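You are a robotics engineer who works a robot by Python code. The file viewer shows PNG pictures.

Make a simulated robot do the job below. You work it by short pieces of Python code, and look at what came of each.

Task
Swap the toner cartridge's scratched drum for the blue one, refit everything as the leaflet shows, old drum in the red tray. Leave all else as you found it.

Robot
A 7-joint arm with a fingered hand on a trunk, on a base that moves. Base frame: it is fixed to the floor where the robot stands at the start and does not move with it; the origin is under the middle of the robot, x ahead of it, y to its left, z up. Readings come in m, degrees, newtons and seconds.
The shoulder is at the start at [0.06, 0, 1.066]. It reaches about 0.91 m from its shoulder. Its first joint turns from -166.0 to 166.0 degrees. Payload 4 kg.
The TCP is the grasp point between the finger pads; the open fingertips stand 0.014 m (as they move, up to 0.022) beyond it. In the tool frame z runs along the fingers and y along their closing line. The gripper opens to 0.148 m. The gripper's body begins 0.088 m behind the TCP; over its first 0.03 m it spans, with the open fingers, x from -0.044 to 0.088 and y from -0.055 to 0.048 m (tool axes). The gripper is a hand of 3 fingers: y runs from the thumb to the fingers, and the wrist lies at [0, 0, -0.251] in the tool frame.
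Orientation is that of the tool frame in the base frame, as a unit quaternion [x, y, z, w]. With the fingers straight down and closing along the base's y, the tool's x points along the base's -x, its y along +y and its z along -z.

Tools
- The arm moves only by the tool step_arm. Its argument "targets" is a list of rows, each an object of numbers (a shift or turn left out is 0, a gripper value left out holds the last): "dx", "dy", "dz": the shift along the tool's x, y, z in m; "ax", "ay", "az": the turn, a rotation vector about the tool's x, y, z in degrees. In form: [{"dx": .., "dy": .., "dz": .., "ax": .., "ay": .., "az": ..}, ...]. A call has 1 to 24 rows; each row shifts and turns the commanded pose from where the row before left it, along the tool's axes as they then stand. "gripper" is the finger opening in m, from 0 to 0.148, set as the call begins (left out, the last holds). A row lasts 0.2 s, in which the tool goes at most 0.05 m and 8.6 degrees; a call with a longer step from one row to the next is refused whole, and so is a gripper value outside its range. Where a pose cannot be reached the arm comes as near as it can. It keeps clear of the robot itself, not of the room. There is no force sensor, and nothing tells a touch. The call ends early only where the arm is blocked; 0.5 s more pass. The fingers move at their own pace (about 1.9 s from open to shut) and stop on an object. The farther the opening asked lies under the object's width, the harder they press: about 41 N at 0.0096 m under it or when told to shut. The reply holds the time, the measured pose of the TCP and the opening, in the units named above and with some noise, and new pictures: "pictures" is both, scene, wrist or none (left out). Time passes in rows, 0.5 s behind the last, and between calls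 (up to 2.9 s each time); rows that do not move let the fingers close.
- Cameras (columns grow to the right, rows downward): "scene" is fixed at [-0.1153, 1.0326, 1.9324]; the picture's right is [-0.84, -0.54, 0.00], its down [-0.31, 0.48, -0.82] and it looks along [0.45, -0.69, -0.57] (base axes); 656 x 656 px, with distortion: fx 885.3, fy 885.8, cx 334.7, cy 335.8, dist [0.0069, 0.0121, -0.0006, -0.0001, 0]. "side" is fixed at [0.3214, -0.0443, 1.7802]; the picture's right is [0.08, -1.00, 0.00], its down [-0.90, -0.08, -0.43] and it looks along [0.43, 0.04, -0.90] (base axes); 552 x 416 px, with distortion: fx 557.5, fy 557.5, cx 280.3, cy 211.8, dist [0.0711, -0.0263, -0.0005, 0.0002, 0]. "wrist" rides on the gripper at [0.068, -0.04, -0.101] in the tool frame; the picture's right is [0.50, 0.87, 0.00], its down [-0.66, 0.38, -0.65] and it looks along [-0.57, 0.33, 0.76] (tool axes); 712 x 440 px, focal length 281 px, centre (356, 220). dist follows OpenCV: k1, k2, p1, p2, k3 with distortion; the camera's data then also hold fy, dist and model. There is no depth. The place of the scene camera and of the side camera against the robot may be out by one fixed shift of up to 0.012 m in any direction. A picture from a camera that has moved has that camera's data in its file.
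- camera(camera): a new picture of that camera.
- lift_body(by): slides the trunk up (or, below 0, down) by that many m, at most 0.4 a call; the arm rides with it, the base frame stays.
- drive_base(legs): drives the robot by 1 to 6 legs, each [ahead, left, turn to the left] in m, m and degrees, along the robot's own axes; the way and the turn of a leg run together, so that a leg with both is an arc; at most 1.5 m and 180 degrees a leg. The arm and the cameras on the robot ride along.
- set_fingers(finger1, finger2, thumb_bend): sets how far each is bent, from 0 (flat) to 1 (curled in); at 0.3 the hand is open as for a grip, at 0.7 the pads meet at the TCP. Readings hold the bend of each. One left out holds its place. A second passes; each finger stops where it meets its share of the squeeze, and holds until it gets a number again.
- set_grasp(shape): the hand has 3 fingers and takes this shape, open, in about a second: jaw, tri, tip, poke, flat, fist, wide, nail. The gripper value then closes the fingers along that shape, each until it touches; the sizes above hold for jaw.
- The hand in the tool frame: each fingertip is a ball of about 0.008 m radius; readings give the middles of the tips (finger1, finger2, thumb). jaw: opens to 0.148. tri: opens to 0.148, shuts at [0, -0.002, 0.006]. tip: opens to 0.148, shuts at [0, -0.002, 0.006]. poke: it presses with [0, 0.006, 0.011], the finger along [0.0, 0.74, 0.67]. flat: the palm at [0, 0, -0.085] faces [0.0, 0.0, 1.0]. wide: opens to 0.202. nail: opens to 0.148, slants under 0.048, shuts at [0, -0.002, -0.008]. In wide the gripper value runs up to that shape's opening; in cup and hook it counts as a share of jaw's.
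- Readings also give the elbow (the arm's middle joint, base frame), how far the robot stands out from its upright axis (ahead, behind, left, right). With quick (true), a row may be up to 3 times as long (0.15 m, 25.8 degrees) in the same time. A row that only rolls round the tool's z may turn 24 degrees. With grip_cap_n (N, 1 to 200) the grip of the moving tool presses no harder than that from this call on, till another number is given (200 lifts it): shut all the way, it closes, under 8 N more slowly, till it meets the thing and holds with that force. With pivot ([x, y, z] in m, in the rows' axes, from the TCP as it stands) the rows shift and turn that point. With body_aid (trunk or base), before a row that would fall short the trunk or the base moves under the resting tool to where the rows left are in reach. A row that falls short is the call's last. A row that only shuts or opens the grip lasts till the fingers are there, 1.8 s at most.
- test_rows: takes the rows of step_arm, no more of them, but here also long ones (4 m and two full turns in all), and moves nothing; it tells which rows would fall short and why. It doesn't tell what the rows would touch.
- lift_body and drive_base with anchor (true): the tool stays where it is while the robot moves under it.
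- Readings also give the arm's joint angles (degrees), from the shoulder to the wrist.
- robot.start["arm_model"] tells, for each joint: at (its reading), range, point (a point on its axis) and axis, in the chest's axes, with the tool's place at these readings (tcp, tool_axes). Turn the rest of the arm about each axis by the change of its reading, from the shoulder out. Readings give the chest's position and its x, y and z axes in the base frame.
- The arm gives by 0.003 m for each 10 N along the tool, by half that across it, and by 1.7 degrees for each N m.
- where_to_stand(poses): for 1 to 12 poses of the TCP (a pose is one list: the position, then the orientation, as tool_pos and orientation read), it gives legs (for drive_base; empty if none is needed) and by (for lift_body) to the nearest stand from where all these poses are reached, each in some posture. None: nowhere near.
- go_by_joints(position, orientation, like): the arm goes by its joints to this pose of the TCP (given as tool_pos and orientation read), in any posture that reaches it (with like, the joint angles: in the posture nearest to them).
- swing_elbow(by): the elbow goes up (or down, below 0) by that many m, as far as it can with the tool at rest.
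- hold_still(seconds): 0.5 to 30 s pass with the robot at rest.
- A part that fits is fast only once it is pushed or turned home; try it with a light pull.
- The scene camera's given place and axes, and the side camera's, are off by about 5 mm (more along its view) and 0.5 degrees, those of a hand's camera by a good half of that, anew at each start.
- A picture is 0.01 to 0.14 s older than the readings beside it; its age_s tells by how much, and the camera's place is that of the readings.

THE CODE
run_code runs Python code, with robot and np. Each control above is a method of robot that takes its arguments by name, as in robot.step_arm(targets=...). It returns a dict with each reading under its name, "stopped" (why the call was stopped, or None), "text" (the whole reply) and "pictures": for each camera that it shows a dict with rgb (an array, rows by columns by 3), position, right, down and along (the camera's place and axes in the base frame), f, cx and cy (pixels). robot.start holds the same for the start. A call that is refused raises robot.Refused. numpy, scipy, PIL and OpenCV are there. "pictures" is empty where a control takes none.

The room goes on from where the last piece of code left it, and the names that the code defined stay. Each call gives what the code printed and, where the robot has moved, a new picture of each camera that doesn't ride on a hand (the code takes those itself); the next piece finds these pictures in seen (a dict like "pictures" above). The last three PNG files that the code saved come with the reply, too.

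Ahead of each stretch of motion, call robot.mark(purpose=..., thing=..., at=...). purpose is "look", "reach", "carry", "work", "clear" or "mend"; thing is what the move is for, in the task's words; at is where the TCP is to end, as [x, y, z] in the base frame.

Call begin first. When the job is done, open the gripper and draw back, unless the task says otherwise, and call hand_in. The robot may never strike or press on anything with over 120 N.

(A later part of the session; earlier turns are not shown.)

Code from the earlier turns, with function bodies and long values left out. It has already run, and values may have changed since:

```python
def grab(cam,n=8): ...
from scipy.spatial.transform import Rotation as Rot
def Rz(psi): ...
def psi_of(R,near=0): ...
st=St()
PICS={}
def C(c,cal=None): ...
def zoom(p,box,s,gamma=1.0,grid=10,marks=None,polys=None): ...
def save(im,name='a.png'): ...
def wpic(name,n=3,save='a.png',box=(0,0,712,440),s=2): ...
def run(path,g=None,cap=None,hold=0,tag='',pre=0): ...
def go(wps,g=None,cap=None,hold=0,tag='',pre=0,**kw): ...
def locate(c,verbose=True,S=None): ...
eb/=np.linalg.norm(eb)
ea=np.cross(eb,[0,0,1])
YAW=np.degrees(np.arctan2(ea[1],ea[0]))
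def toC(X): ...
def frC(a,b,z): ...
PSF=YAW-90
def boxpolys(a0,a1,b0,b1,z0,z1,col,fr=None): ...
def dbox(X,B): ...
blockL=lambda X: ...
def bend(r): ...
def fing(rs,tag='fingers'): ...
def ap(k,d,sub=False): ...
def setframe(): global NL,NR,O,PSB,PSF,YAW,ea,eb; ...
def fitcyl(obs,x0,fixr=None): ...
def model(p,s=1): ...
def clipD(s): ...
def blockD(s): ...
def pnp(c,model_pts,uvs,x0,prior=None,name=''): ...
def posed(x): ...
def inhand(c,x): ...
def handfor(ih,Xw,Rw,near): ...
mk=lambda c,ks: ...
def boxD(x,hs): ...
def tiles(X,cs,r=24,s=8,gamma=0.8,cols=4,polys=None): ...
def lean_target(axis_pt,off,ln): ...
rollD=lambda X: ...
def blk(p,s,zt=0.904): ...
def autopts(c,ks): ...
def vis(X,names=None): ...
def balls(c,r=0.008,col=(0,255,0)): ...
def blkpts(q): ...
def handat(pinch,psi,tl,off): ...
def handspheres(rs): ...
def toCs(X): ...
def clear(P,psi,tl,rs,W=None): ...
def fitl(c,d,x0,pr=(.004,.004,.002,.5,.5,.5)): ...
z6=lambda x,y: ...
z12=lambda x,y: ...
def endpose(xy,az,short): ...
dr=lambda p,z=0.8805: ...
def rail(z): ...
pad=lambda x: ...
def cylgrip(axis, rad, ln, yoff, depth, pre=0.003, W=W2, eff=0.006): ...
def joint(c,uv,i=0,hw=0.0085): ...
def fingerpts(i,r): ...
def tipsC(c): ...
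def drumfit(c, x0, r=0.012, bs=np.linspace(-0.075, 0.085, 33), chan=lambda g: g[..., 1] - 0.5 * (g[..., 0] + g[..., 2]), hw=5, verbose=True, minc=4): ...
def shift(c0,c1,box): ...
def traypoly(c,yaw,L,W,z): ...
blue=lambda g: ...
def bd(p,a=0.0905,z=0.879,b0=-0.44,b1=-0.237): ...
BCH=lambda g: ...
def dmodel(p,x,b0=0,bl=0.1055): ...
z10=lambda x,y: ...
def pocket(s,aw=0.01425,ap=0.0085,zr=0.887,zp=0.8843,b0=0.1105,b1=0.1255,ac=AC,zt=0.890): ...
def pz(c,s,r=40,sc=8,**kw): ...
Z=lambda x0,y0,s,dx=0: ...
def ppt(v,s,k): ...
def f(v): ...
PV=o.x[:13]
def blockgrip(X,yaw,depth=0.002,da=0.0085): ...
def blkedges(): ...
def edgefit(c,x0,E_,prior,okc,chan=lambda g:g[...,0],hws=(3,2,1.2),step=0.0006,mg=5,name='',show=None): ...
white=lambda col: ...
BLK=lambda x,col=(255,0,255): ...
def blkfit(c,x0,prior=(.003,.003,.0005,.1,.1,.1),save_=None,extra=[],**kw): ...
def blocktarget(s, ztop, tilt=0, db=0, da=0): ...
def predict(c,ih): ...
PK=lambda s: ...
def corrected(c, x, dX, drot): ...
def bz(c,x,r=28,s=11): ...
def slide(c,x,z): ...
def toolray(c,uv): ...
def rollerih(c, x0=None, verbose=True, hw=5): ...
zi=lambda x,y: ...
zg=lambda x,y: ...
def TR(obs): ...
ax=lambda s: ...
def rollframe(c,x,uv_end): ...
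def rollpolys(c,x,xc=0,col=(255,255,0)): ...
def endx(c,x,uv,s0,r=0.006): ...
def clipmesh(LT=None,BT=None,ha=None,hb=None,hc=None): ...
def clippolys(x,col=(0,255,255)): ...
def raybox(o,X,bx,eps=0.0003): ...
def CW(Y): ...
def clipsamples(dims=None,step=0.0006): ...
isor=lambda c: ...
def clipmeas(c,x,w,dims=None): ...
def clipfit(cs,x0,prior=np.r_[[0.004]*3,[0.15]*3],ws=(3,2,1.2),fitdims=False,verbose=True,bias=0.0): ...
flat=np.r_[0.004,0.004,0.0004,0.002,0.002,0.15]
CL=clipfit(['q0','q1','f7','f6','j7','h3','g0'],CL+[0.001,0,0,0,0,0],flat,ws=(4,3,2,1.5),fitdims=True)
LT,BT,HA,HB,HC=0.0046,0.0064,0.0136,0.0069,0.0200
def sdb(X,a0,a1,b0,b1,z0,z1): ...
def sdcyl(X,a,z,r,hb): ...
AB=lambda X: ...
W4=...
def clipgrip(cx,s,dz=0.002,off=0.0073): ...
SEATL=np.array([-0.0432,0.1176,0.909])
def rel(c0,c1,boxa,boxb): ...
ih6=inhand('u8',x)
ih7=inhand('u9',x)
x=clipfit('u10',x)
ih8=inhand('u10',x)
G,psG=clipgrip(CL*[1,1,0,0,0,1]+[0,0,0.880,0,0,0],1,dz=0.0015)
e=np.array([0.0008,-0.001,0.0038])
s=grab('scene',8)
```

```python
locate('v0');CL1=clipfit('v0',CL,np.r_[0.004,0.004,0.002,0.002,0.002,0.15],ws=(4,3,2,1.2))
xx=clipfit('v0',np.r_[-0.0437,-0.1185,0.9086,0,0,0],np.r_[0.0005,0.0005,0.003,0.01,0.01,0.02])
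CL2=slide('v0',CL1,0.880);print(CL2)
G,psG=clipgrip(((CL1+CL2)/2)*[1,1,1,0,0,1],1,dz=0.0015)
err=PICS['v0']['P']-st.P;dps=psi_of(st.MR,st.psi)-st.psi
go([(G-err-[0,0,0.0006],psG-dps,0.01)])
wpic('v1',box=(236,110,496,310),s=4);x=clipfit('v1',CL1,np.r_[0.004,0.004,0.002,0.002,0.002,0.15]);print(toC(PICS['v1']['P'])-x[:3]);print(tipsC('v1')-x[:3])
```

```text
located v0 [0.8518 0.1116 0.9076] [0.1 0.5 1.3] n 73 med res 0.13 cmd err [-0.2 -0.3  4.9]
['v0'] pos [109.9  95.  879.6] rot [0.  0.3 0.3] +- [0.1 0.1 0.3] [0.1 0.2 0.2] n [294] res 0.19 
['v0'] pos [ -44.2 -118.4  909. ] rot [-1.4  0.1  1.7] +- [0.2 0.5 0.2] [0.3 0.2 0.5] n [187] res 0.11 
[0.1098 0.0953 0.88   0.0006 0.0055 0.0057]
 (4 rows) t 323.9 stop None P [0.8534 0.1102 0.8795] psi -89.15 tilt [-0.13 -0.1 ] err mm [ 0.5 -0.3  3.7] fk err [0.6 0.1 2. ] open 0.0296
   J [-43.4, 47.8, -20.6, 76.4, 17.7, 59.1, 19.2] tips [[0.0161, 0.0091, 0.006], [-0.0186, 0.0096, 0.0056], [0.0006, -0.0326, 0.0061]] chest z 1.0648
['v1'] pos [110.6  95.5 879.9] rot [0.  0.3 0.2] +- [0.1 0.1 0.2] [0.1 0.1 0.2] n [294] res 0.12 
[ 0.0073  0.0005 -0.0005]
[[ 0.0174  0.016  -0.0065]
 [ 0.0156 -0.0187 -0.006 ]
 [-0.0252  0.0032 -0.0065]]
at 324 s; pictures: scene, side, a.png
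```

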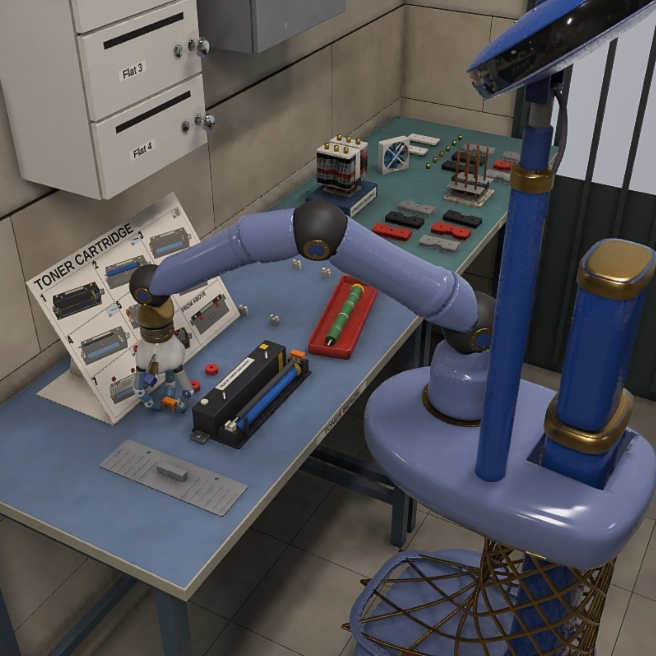

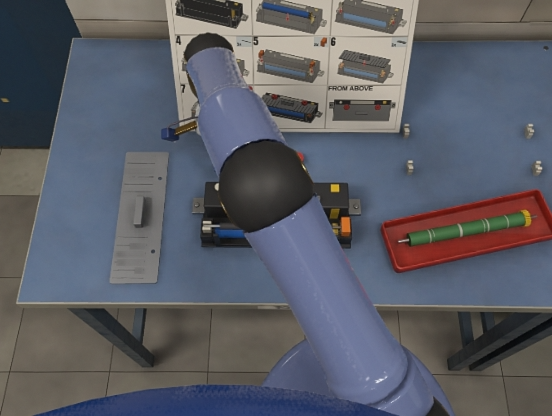

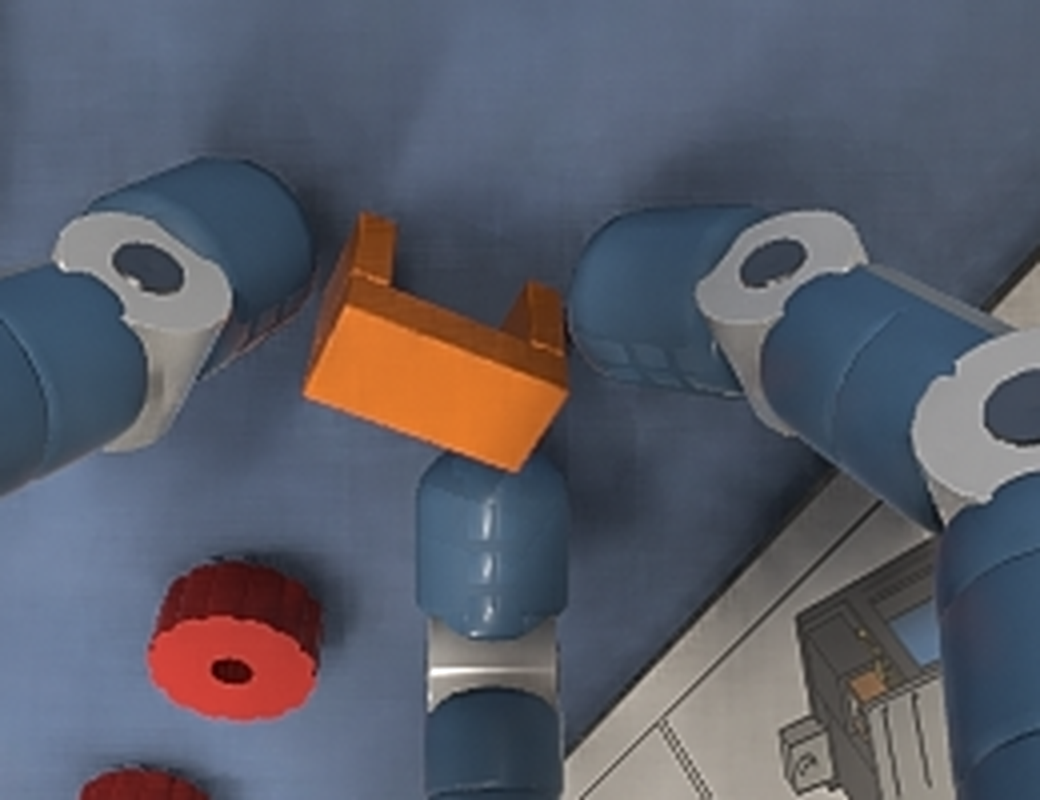

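```python
run([np.r_[st.P+[0,0,0.0023],st.psi]])
fing([0.0116,0.0124,0.0258])
wpic('v2',save=None);x=clipfit('v2',x);print(toC(PICS['v2']['P'])-x[:3]);print(tipsC('v2')-x[:3])
ih=inhand('v2',x)
robot.mark(purpose='carry',thing='left orange clip',at=list(map(float,frC(*(SEATL+[0.0055,0.001,0.001])))))
go([(st.P+[0,0,0.016],st.psi,0.008)])
wpic('v3',box=(236,110,496,310),s=4);x=clipfit('v3',predict('v3',ih));ih2=inhand('v3',x);print((ih2[0]-ih[0])*1000,np.degrees(Rot.from_matrix(ih2[1]@ih[1].T).as_rotvec()));ih=ih2;print(ih[0])
```

```text
(1 rows) t 324.3 stop None P [0.8526 0.1102 0.8806] psi -89.16 tilt [-0.16 -0.07] err mm [-0.3 -0.3  2.5] fk err [-0.2 -0.5  2.7] open 0.0296
   J [-43.5, 47.4, -20.7, 76.6, 17.6, 59.3, 19.2] tips [[0.0161, 0.0091, 0.006], [-0.0186, 0.0096, 0.0056], [0.0006, -0.0326, 0.0061]] chest z 1.0648
fingers t 325.6 stop None P [0.8526 0.1096 0.8835] psi -89.17 tilt [-0.16 -0.11] err mm [-0.3 -0.9  5.4] fk err [-0.6 -0.6  2.8] open 0.0203
   J [-43.5, 47.4, -20.7, 76.6, 17.6, 59.4, 19.2] tips [[0.0133, 0.0075, 0.0081], [-0.0136, 0.008, 0.0071], [0.0, -0.0261, 0.0063]] chest z 1.0648
   bend [0.65, 0.65, 0.61] r [15.2678 15.7776 26.1   ] asked [11.6 12.4 25.8]
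['v2'] pos [111.7  94.6 880.9] rot [-0.   2.1 -1.6] +- [0.1 0.2 0.3] [0.3 0.3 0.3] n [183] res 0.1 
[0.0053 0.0009 0.0026]
[[ 0.0137  0.0137 -0.0056]
 [ 0.0124 -0.0132 -0.0045]
 [-0.0207  0.0026 -0.0036]]
 (2 rows) t 326.5 stop None P [0.8523 0.1095 0.8978] psi -89.19 tilt [-0.16 -0.09] err mm [-0.6 -0.9  3.7] fk err [ 0.4 -0.5  2.5] open 0.0203
   J [-43.5, 46.2, -20.9, 75.8, 17.1, 61.2, 19.5] tips [[0.0134, 0.0072, 0.0086], [-0.0136, 0.008, 0.0071], [0.0, -0.0261, 0.0063]] chest z 1.0648
['v3'] pos [111.5  94.8 895.1] rot [-1.   2.7 -1.1] +- [0.1 0.2 0.3] [0.4 0.3 0.3] n [177] res 0.1 
[0.2736 0.0704 0.0369] [ 0.4901 -1.0355 -0.6075]
[-0.001  -0.0052  0.0026]
at 326 s; pictures: scene, side, a.png
```

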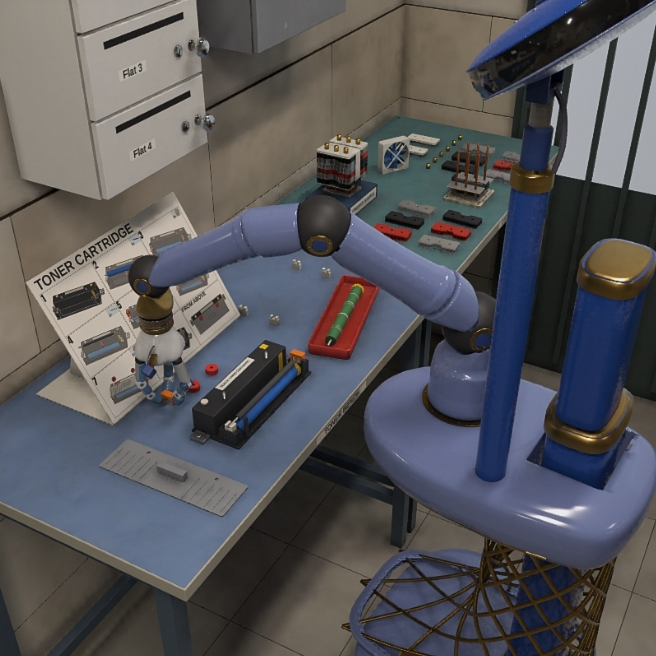

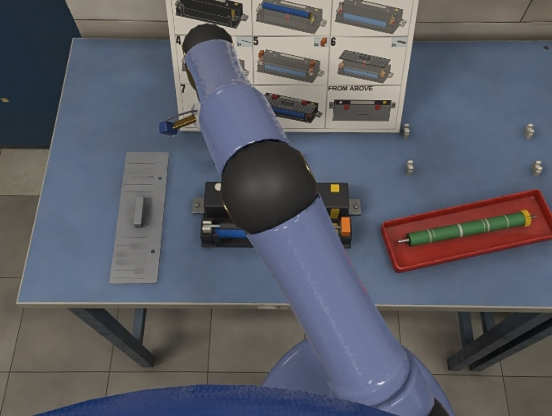

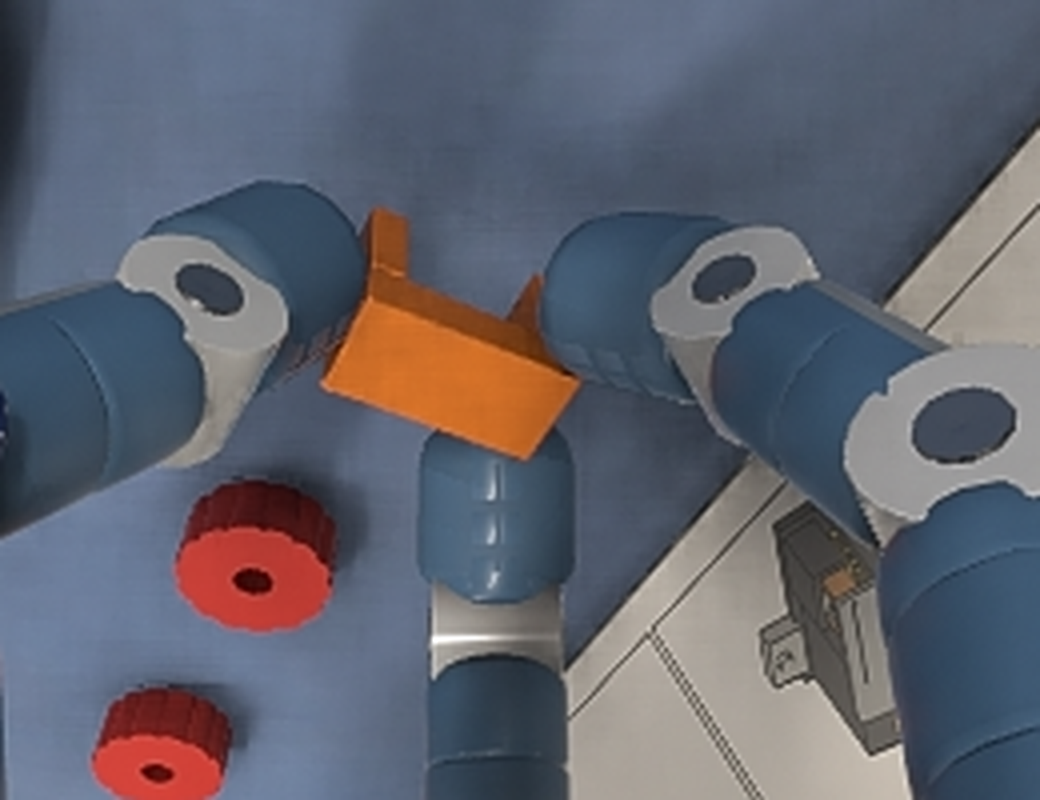

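```python
Pq,psq,tlq=handfor(ih,frC(*(SEATL+[0,0,0.0175])),Rz(YAW),PSF);print(toC(Pq),psq,tlq)
e=np.array([0.0,-0.001,0.004])
go([(st.P+[0,0,0.062]-ea*0.01+eb*0.004,st.psi),(Pq-e+[0,0,0.03],psq,None,tlq),(Pq-e,psq,0.012,tlq)],v=0.035,rad=0.035)
wpic('v4',save=None);locate('v4');x=clipfit('v4',predict('v4',ih));ih2=inhand('v4',x);print((ih2[0]-ih[0])*1000,np.degrees(Rot.from_matrix(ih2[1]@ih[1].T).as_rotvec()))
print('legs',toC(posed(x)(0,0,-HC))*1000)
xbl=np.r_[-0.0435,0.1177,0.902,0,0,np.radians(-2.7)];blkfit('v4',xbl)
save(np.hstack([zoom(C('v4'),(311,125,401,235),8,0.55,10,polys=clippolys(x)+PK(1)),zoom(C('v4'),(311,125,401,235),8,0.55,10)]))
```

```text
[-0.0381  0.1183  0.9294] -88.11059679348072 [ 1.1743 -2.4251]
 (9 rows) t 328.7 stop None P [0.6958 0.1203 0.9279] psi -88.07 tilt [2.23 1.28] err mm [-0.3 -0.7  2.5] fk err [ 0.2 -0.6  2.3] open 0.0206
   J [-61.6, 23.6, -22.6, 108.9, 11.5, 47.2, 31.4] tips [[0.0134, 0.0072, 0.0086], [-0.0136, 0.008, 0.0071], [0.0005, -0.0247, 0.0062]] chest z 1.0658
  located v4 [0.6965 0.1193 0.9286] [ 0.6 -1.   0.7] n 112 med res 0.16 cmd err [ 0.3 -1.7  3.2]
['v4'] pos [-42.8 117.1 925.9] rot [ 0.1  0.9 -0.6] +- [0.1 0.2 0.3] [0.4 0.4 0.3] n [186] res 0.11 
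[ 0.1977  0.1941 -0.2247] [ 0.6737 -0.2223  0.5757]
legs [-43.089  117.1372 905.9477]
block v4 pos [-42.9 117.2 900.5] rot [-4.3 -1.3 -1.4] n 110 / 186 res 0.11
at 329 s; pictures: scene, side, a.png
```

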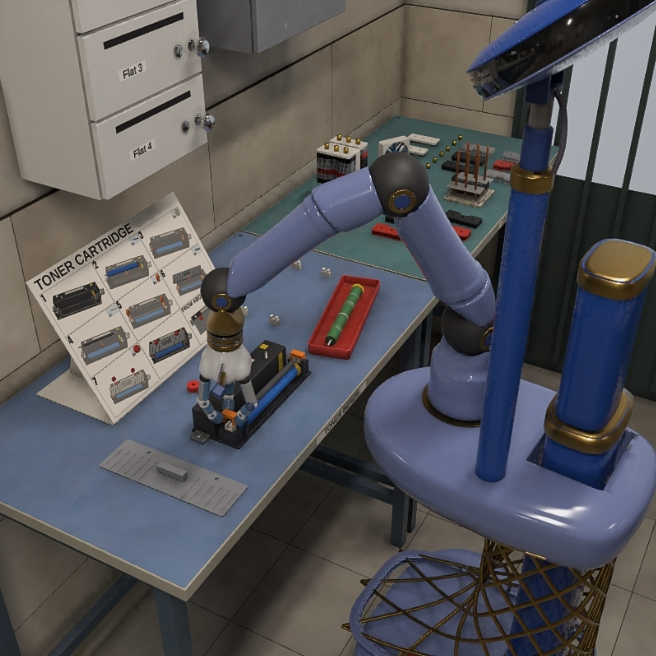

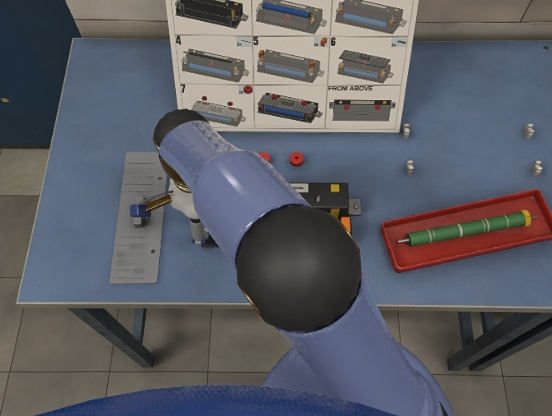

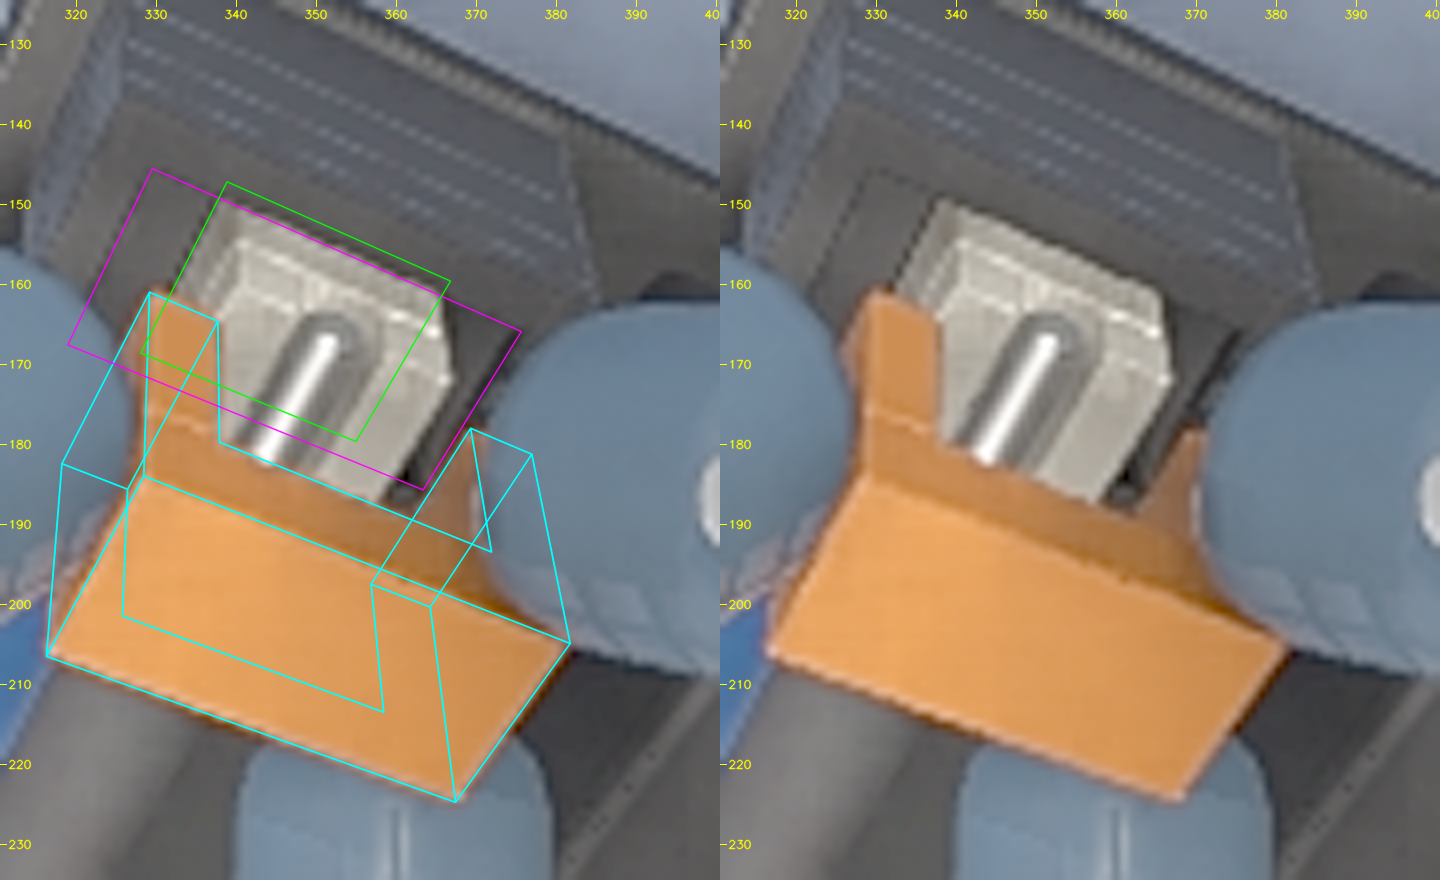

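```python
Pn,psn,tln=corrected('v4',x,(-0.0003,0.0003,0),(0,-0.6,0.5))
run([np.r_[Pn+[0,0,z],psn,tln] for z in (-0.002,-0.006,-0.010,-0.0132)])
wpic('v5',save=None);locate('v5');x=clipfit('v5',predict('v5',ih2));ih3=inhand('v5',x);print((ih3[0]-ih2[0])*1000,np.degrees(Rot.from_matrix(ih3[1]@ih2[1].T).as_rotvec()))
print('legs',toC(posed(x)(0,0,-HC))*1000)
save(np.hstack([zoom(C('v5'),(311,135,401,235),8,0.5,10,polys=clippolys(x)+PK(1)),zoom(C('v5'),(311,135,401,235),8,0.5,10)]))
xo=clipfit('k2',np.r_[SEATL,0,0,0],np.r_[0.002,0.002,0.0005,0.01,0.01,0.02])
save(np.hstack([zoom(C('k2'),(306,135,396,235),8,0.5,10,polys=clippolys(xo)+PK(1)),zoom(C('k2'),(306,135,396,235),8,0.5,10)]),'b.png')
```

```text
(4 rows) t 329.8 stop None P [0.6954 0.1206 0.9163] psi -87.51 tilt [2.83 1.12] err mm [-0.4 -0.7  4.1] fk err [0.2 0.1 4.2] open 0.0206
   J [-61.7, 24.5, -22.2, 109.9, 11.5, 44.8, 31.3] tips [[0.0134, 0.0072, 0.0086], [-0.0136, 0.008, 0.0071], [0.0005, -0.0247, 0.0062]] chest z 1.0658
  located v5 [0.6957 0.1202 0.9174] [ 0.3 -0.4  1.1] n 114 med res 0.15 cmd err [-0.1 -1.1  5.1]
['v5'] pos [-43.5 118.  914.8] rot [ 0.3 -0.5  0.5] +- [0.1 0.2 0.3] [0.4 0.5 0.4] n [186] res 0.18 
[ 0.0382 -0.0614 -0.0712] [-0.7572  0.3586 -0.5381]
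legs [-43.3174 118.1607 894.7653]
['k2'] pos [-43.2 117.6 909.2] rot [-1.2  0.2 -0.1] +- [0.1 0.1 0.2] [0.3 0.2 0.2] n [286] res 0.18
at 330 s; pictures: scene, side, a.png, b.png
```

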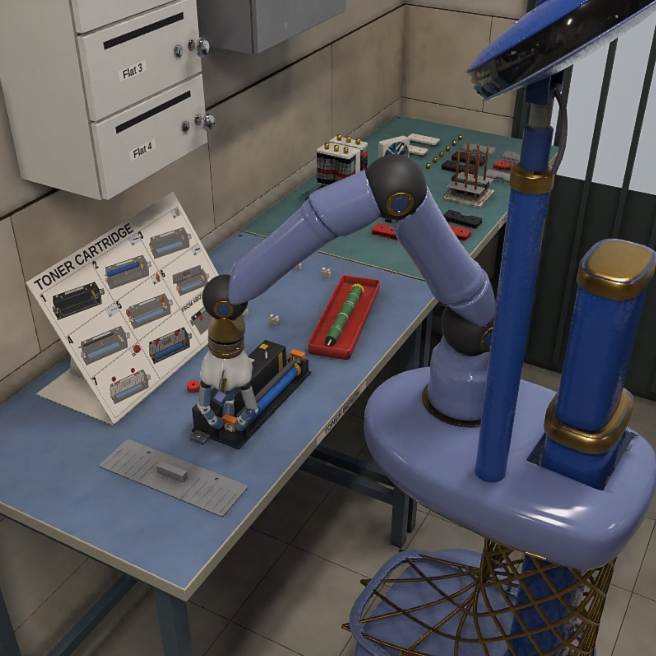

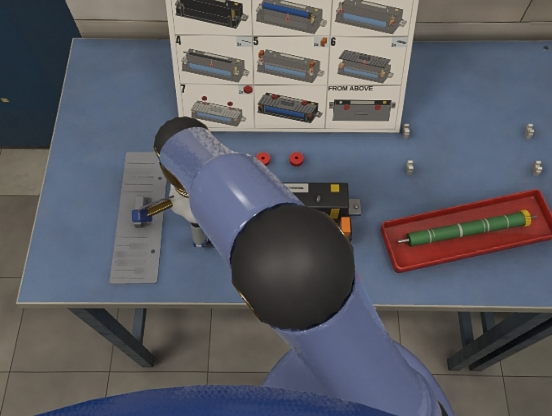

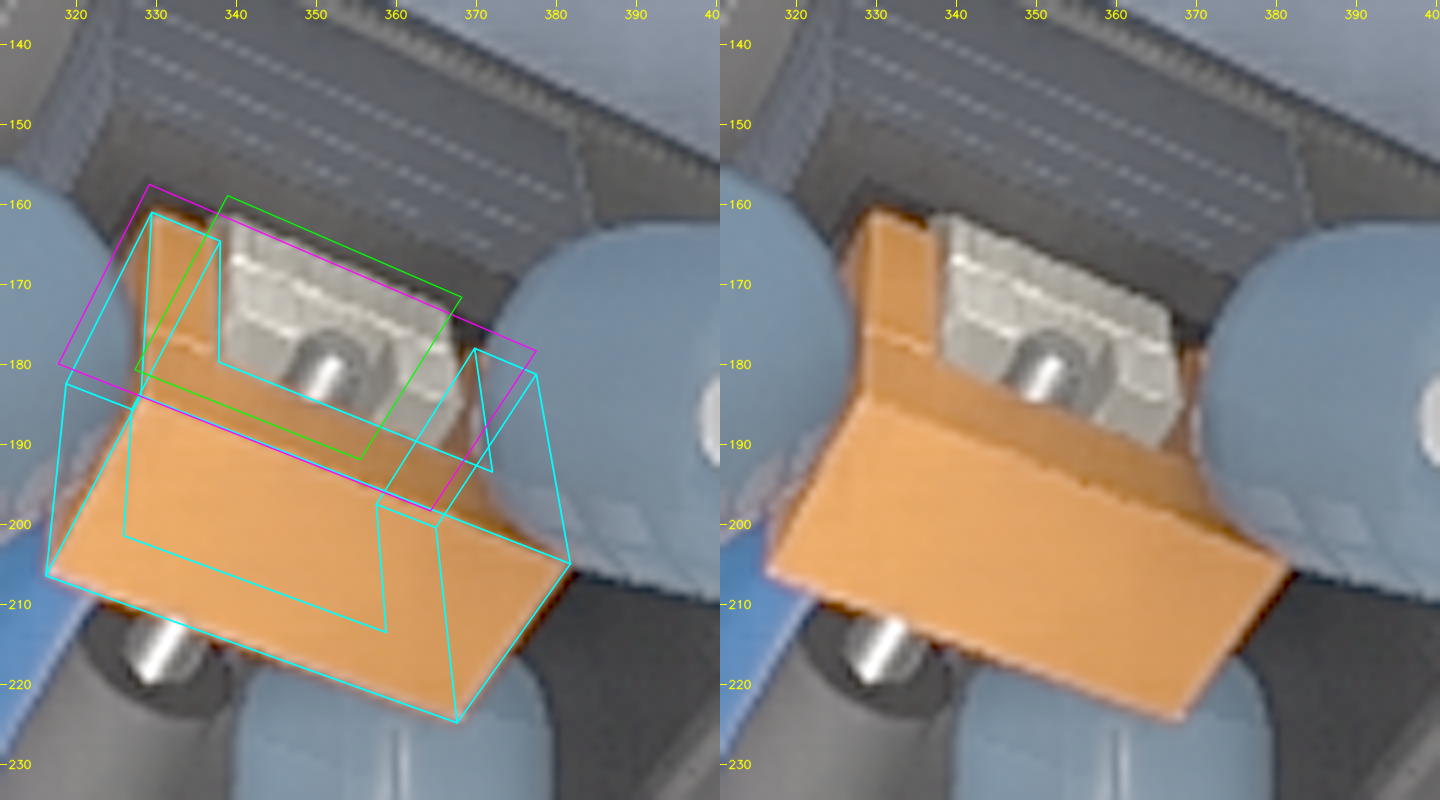

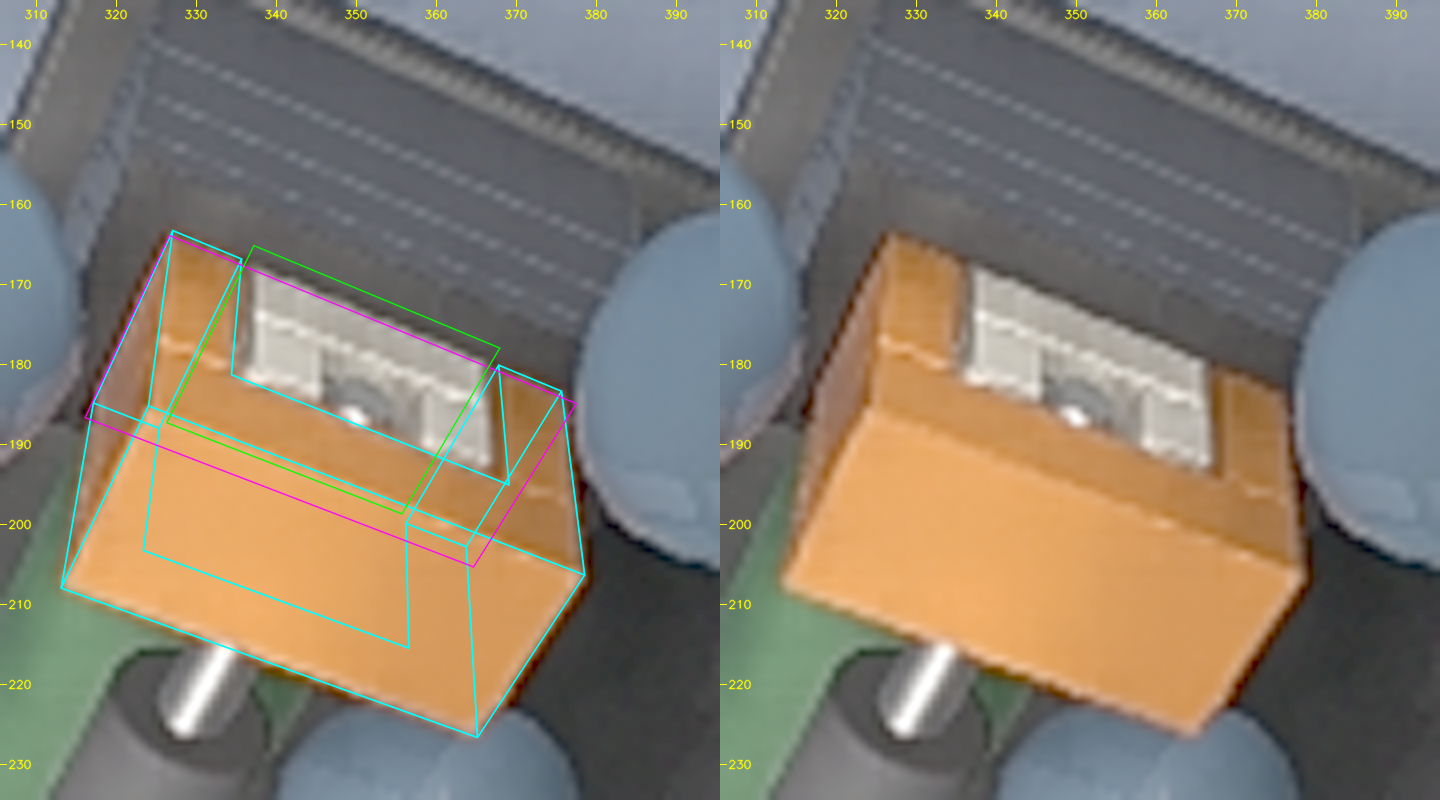

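```python
Pn,psn,tln=corrected('v5',x,(0.0001,-0.0006,0),(-0.2,0.1,-0.3))
run([np.r_[Pn+[0,0,z],psn,tln] for z in (-0.0013,-0.003)])
wpic('v6',save=None);locate('v6');x=clipfit('v6',predict('v6',ih3));ih4=inhand('v6',x);print((ih4[0]-ih3[0])*1000,np.degrees(Rot.from_matrix(ih4[1]@ih3[1].T).as_rotvec()))
print('legs',toC(posed(x)(0,0,-HC))*1000)
save(np.hstack([zoom(C('v6'),(311,135,401,235),8,0.5,10,polys=clippolys(x)+PK(1)),zoom(C('v6'),(311,135,401,235),8,0.5,10)]))
```

```text
(2 rows) t 330.5 stop None P [0.6956 0.12   0.9136] psi -87.54 tilt [2.81 1.1 ] err mm [-0.4 -0.7  4.4] fk err [ 0.5 -0.2  3.9] open 0.0206
   J [-61.5, 24.9, -22.1, 110.1, 11.7, 44.3, 31.0] tips [[0.0134, 0.0072, 0.0086], [-0.0136, 0.008, 0.0071], [0.0005, -0.0247, 0.0062]] chest z 1.0658
  located v6 [0.6961 0.1195 0.9138] [ 0.5 -0.4  0.1] n 109 med res 0.14 cmd err [ 0.2 -1.2  4.6]
['v6'] pos [-43.2 117.4 911.3] rot [ 0.2 -0.1  0.4] +- [0.1 0.2 0.3] [0.4 0.5 0.4] n [181] res 0.12 
[ 0.0933 -0.0798 -0.1306] [ 0.3938 -0.1031  0.1503]
legs [-43.1683 117.4937 891.2916]
at 331 s; pictures: scene, side, a.png
```

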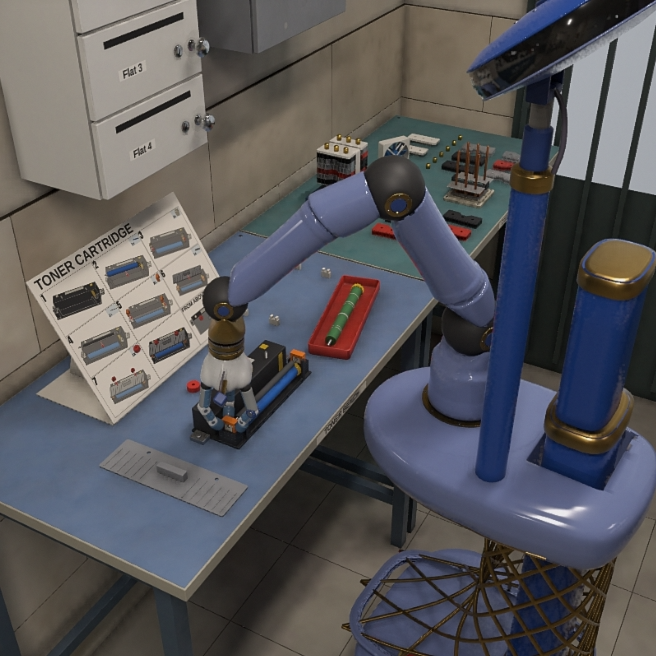

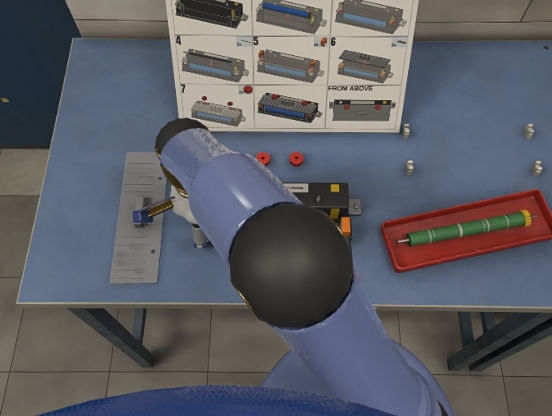

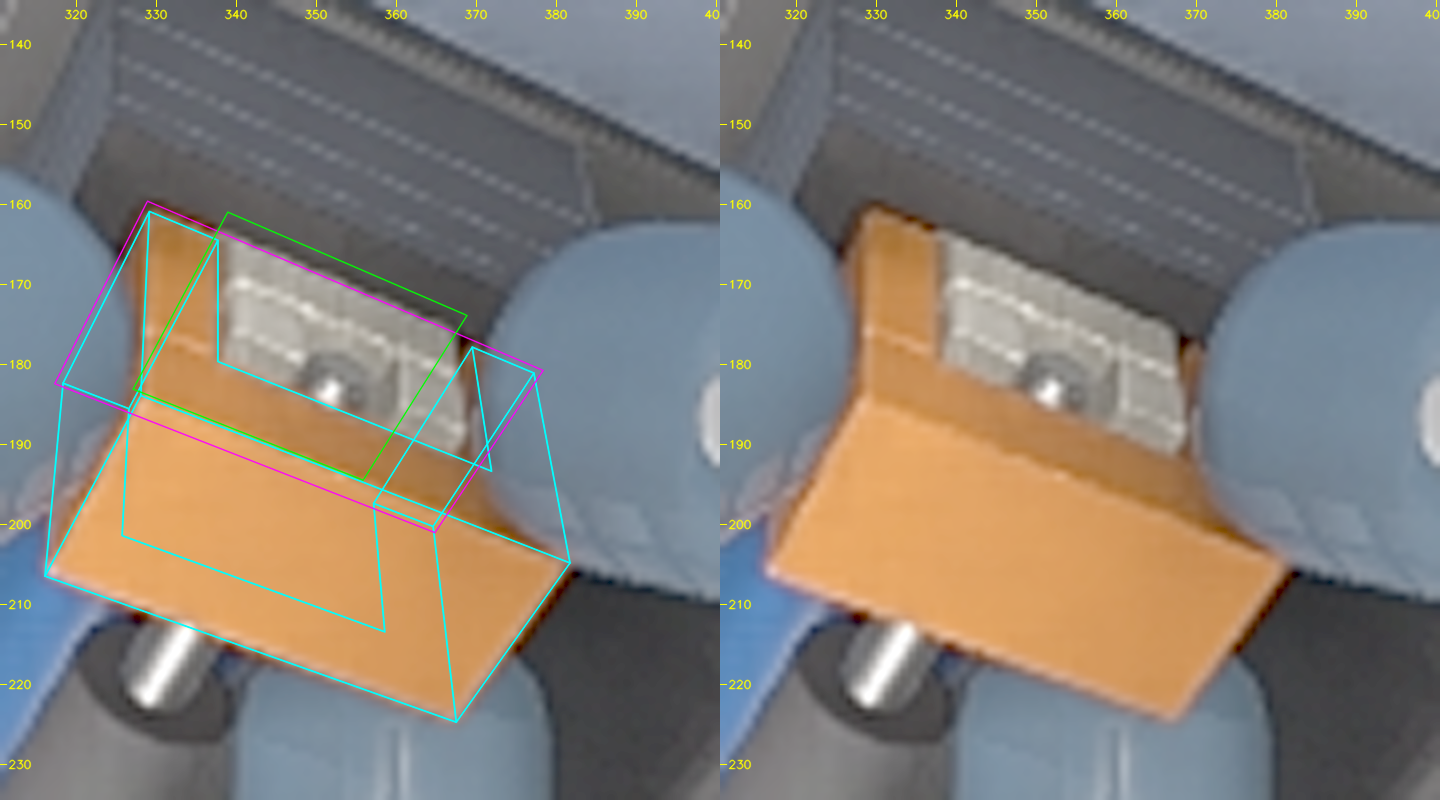

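```python
robot.mark(purpose='work',thing='left orange clip',at=list(map(float,st.M+[0,0,-0.003])))
P0=st.P.copy()
run([np.r_[P0+[0,0,z],st.psi,st.tl] for z in (-0.0015,-0.003,-0.005,-0.007)])
wpic('v7',save=None);locate('v7');x=clipfit('v7',predict('v7',ih4));ih5=inhand('v7',x);print((ih5[0]-ih4[0])*1000,np.degrees(Rot.from_matrix(ih5[1]@ih4[1].T).as_rotvec()))
print('legs',toC(posed(x)(0,0,-HC))*1000)
save(np.hstack([zoom(C('v7'),(311,135,401,235),8,0.5,10,polys=clippolys(x)+PK(1)),zoom(C('v7'),(311,135,401,235),8,0.5,10)]))
```

```text
(4 rows) t 331.8 stop None P [0.6968 0.1201 0.9089] psi -87.56 tilt [2.91 1.25] err mm [ 0.8 -0.6  6.6] fk err [ 0.7 -0.7  6.3] open 0.0207
   J [-61.3, 25.4, -21.9, 110.4, 11.9, 43.5, 30.9] tips [[0.0126, 0.0071, 0.0067], [-0.0136, 0.0062, 0.0068], [-0.0008, -0.0268, 0.006]] chest z 1.0658
  located v7 [0.697  0.1197 0.9089] [ 0.2 -0.4  0. ] n 110 med res 0.19 cmd err [ 1.  -1.   6.7]
['v7'] pos [-42.1 117.2 908.8] rot [-0.9 -0.2  0.3] +- [0.1 0.2 0.2] [0.3 0.3 0.3] n [222] res 0.11 
[-0.3517  0.4091 -2.3965] [-0.0185 -1.0651 -0.3035]
legs [-41.9997 116.8421 888.8071]
at 332 s; pictures: scene, side, a.png
```

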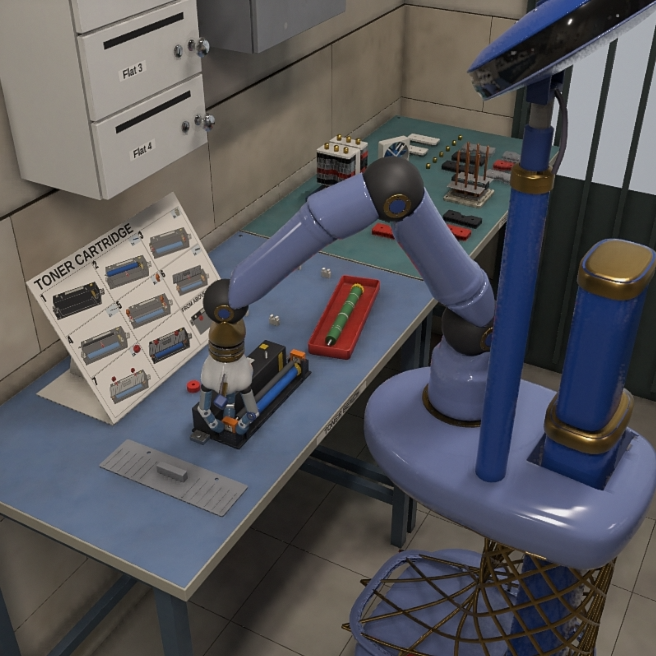

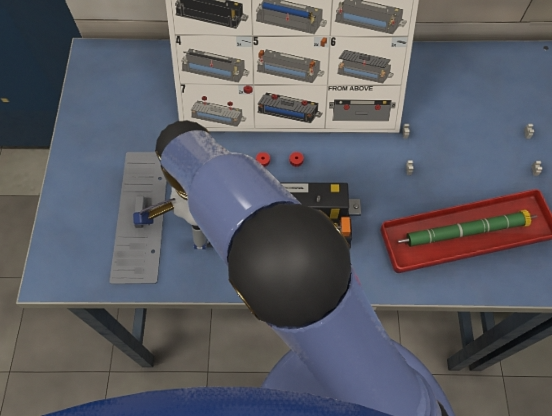

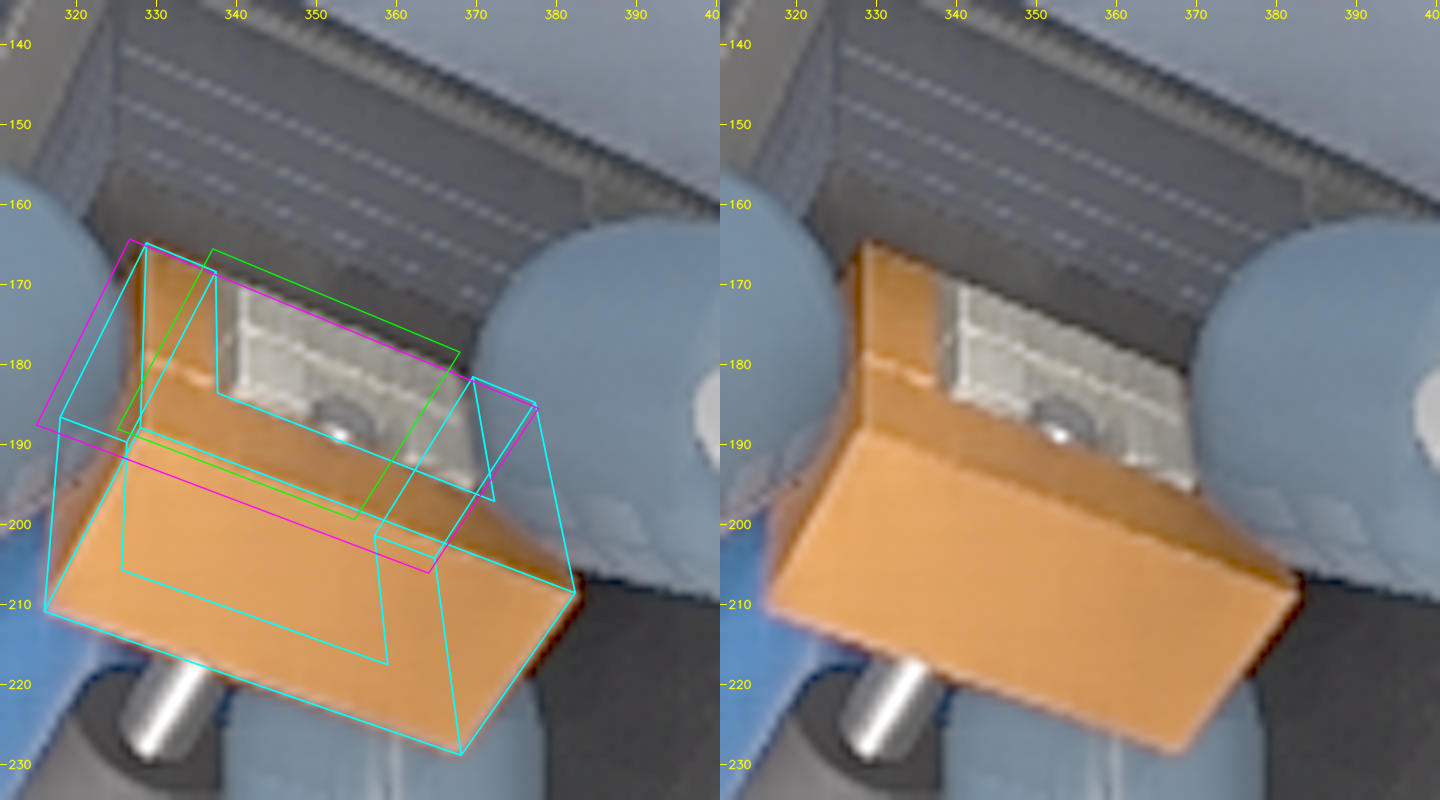

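```python
run([np.r_[st.P+[0,0,z],st.psi,st.tl] for z in (0.003,0.0056)])
wpic('v8',save=None);locate('v8');x=clipfit('v8',x);ih6=inhand('v8',x);print((ih6[0]-ih5[0])*1000,np.degrees(Rot.from_matrix(ih6[1]@ih5[1].T).as_rotvec()))
rel('v7','v8',(330,192,368,216),(330,140,372,172))
save(np.hstack([zoom(C('v7'),(311,135,401,235),8,0.5,10),zoom(C('v8'),(311,135,401,235),8,0.5,10)]))
```

```text
(2 rows) t 332.6 stop None P [0.6962 0.1187 0.9118] psi -87.55 tilt [2.76 1.23] err mm [ 0.2 -2.   4. ] fk err [ 0.8 -1.3  3.7] open 0.0209
   J [-61.2, 25.1, -21.9, 110.2, 11.7, 44.1, 30.9] tips [[0.0119, 0.0062, 0.0073], [-0.0136, 0.0071, 0.0056], [-0.0008, -0.0268, 0.006]] chest z 1.0658
  located v8 [0.6973 0.1187 0.9117] [ 1.1 -0.  -0.1] n 110 med res 0.15 cmd err [ 1.3 -2.   3.9]
['v8'] pos [-42.6 115.8 911.4] rot [ 1.8 -0.1  0. ] +- [0.1 0.2 0.3] [0.4 0.3 0.3] n [229] res 0.14 
[-0.2894 -0.6961  0.2437] [-0.0244  2.7461  0.6776]
v7 v8 part [-1.59 -0.24] ref [ 1.7  -3.09] diff [-3.29  2.84]
at 333 s; pictures: scene, side, a.png
```

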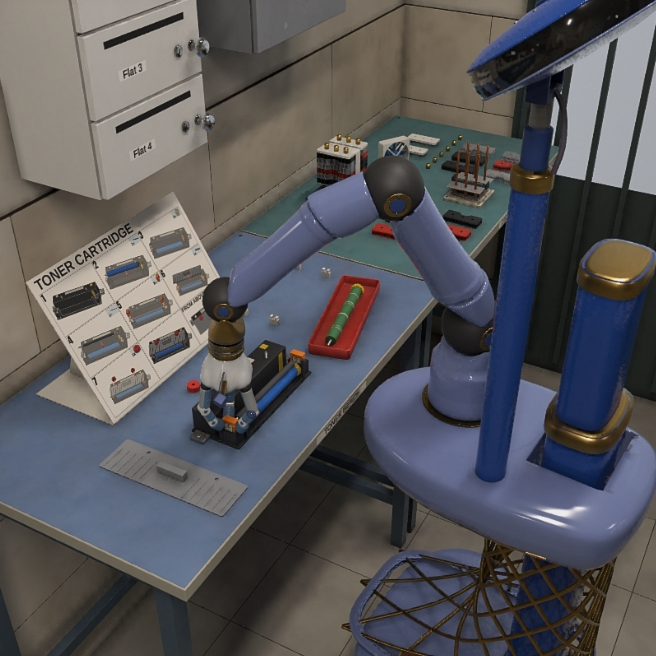

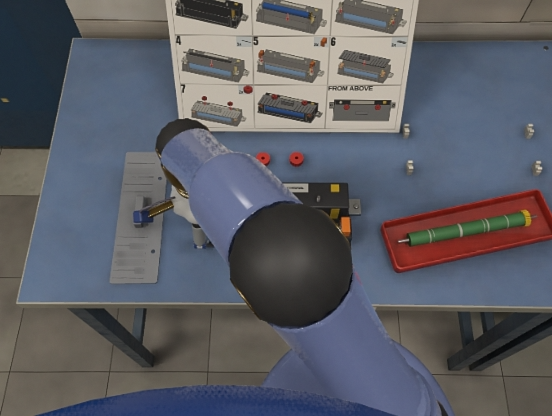

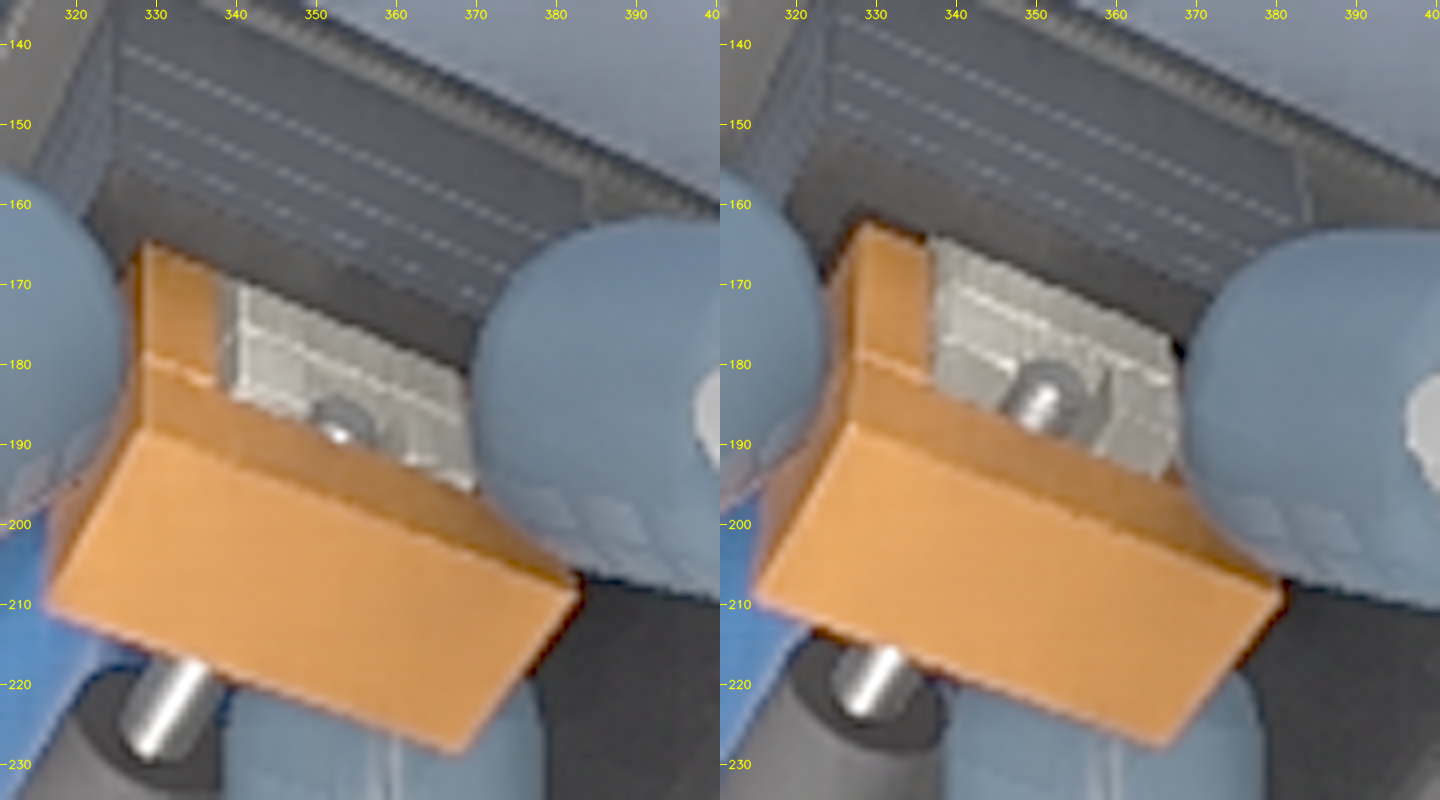

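```python
def WALL(s): return boxpolys(PV[0 if s>0 else 1]-0.0178,PV[0 if s>0 else 1]+0.0178,s*0.1093,s*0.129,0.866,0.8915,(255,255,0))
save(np.vstack([np.hstack([zoom(C(c),(296,115,416,200),6,0.5,10,polys=WALL(1)) for c in cs]) for cs in (('v6','v7'),('v8','k2'))]))
save(np.vstack([np.hstack([zoom(C(c),(296,115,416,200),6,0.5,10) for c in cs]) for cs in (('v6','v7'),('v8','k2'))]),'b.png')
for c in ('v5','v6','v7','v8'):
    print(c,toC(PICS[c]['P']),clear(PICS[c]['P'],st.psi,st.tl,[0.0145,0.015,0.0265],W4)); print(tipsC(c))
```

```text
v5 [-0.0385  0.1185  0.9174] {'hop': 6.2, 'post': 5.4, 'roller': 7.0, 'wall': 9.7, 'stud': 14.5}
[[-0.0304  0.1318  0.9095]
 [-0.0307  0.1048  0.9104]
 [-0.0629  0.1201  0.91  ]]
v6 [-0.0382  0.1178  0.9138] {'hop': 4.2, 'post': 4.1, 'roller': 5.0, 'wall': 6.1, 'stud': 12.6}
[[-0.03    0.1311  0.9058]
 [-0.0303  0.1041  0.9068]
 [-0.0625  0.1194  0.9064]]
v7 [-0.0373  0.1179  0.9089] {'hop': 1.2, 'post': 4.0, 'roller': 3.7, 'wall': 1.1, 'stud': 10.2}
[[-0.0293  0.1303  0.9028]
 [-0.0313  0.1042  0.9021]
 [-0.0637  0.1184  0.9015]]
v8 [-0.0371  0.1169  0.9117] {'hop': 2.3, 'post': 2.9, 'roller': 4.4, 'wall': 3.9, 'stud': 10.5}
[[-0.0301  0.1287  0.905 ]
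 [-0.0302  0.1031  0.9062]
 [-0.0636  0.1172  0.9044]]
at 333 s; pictures: a.png, b.png
```

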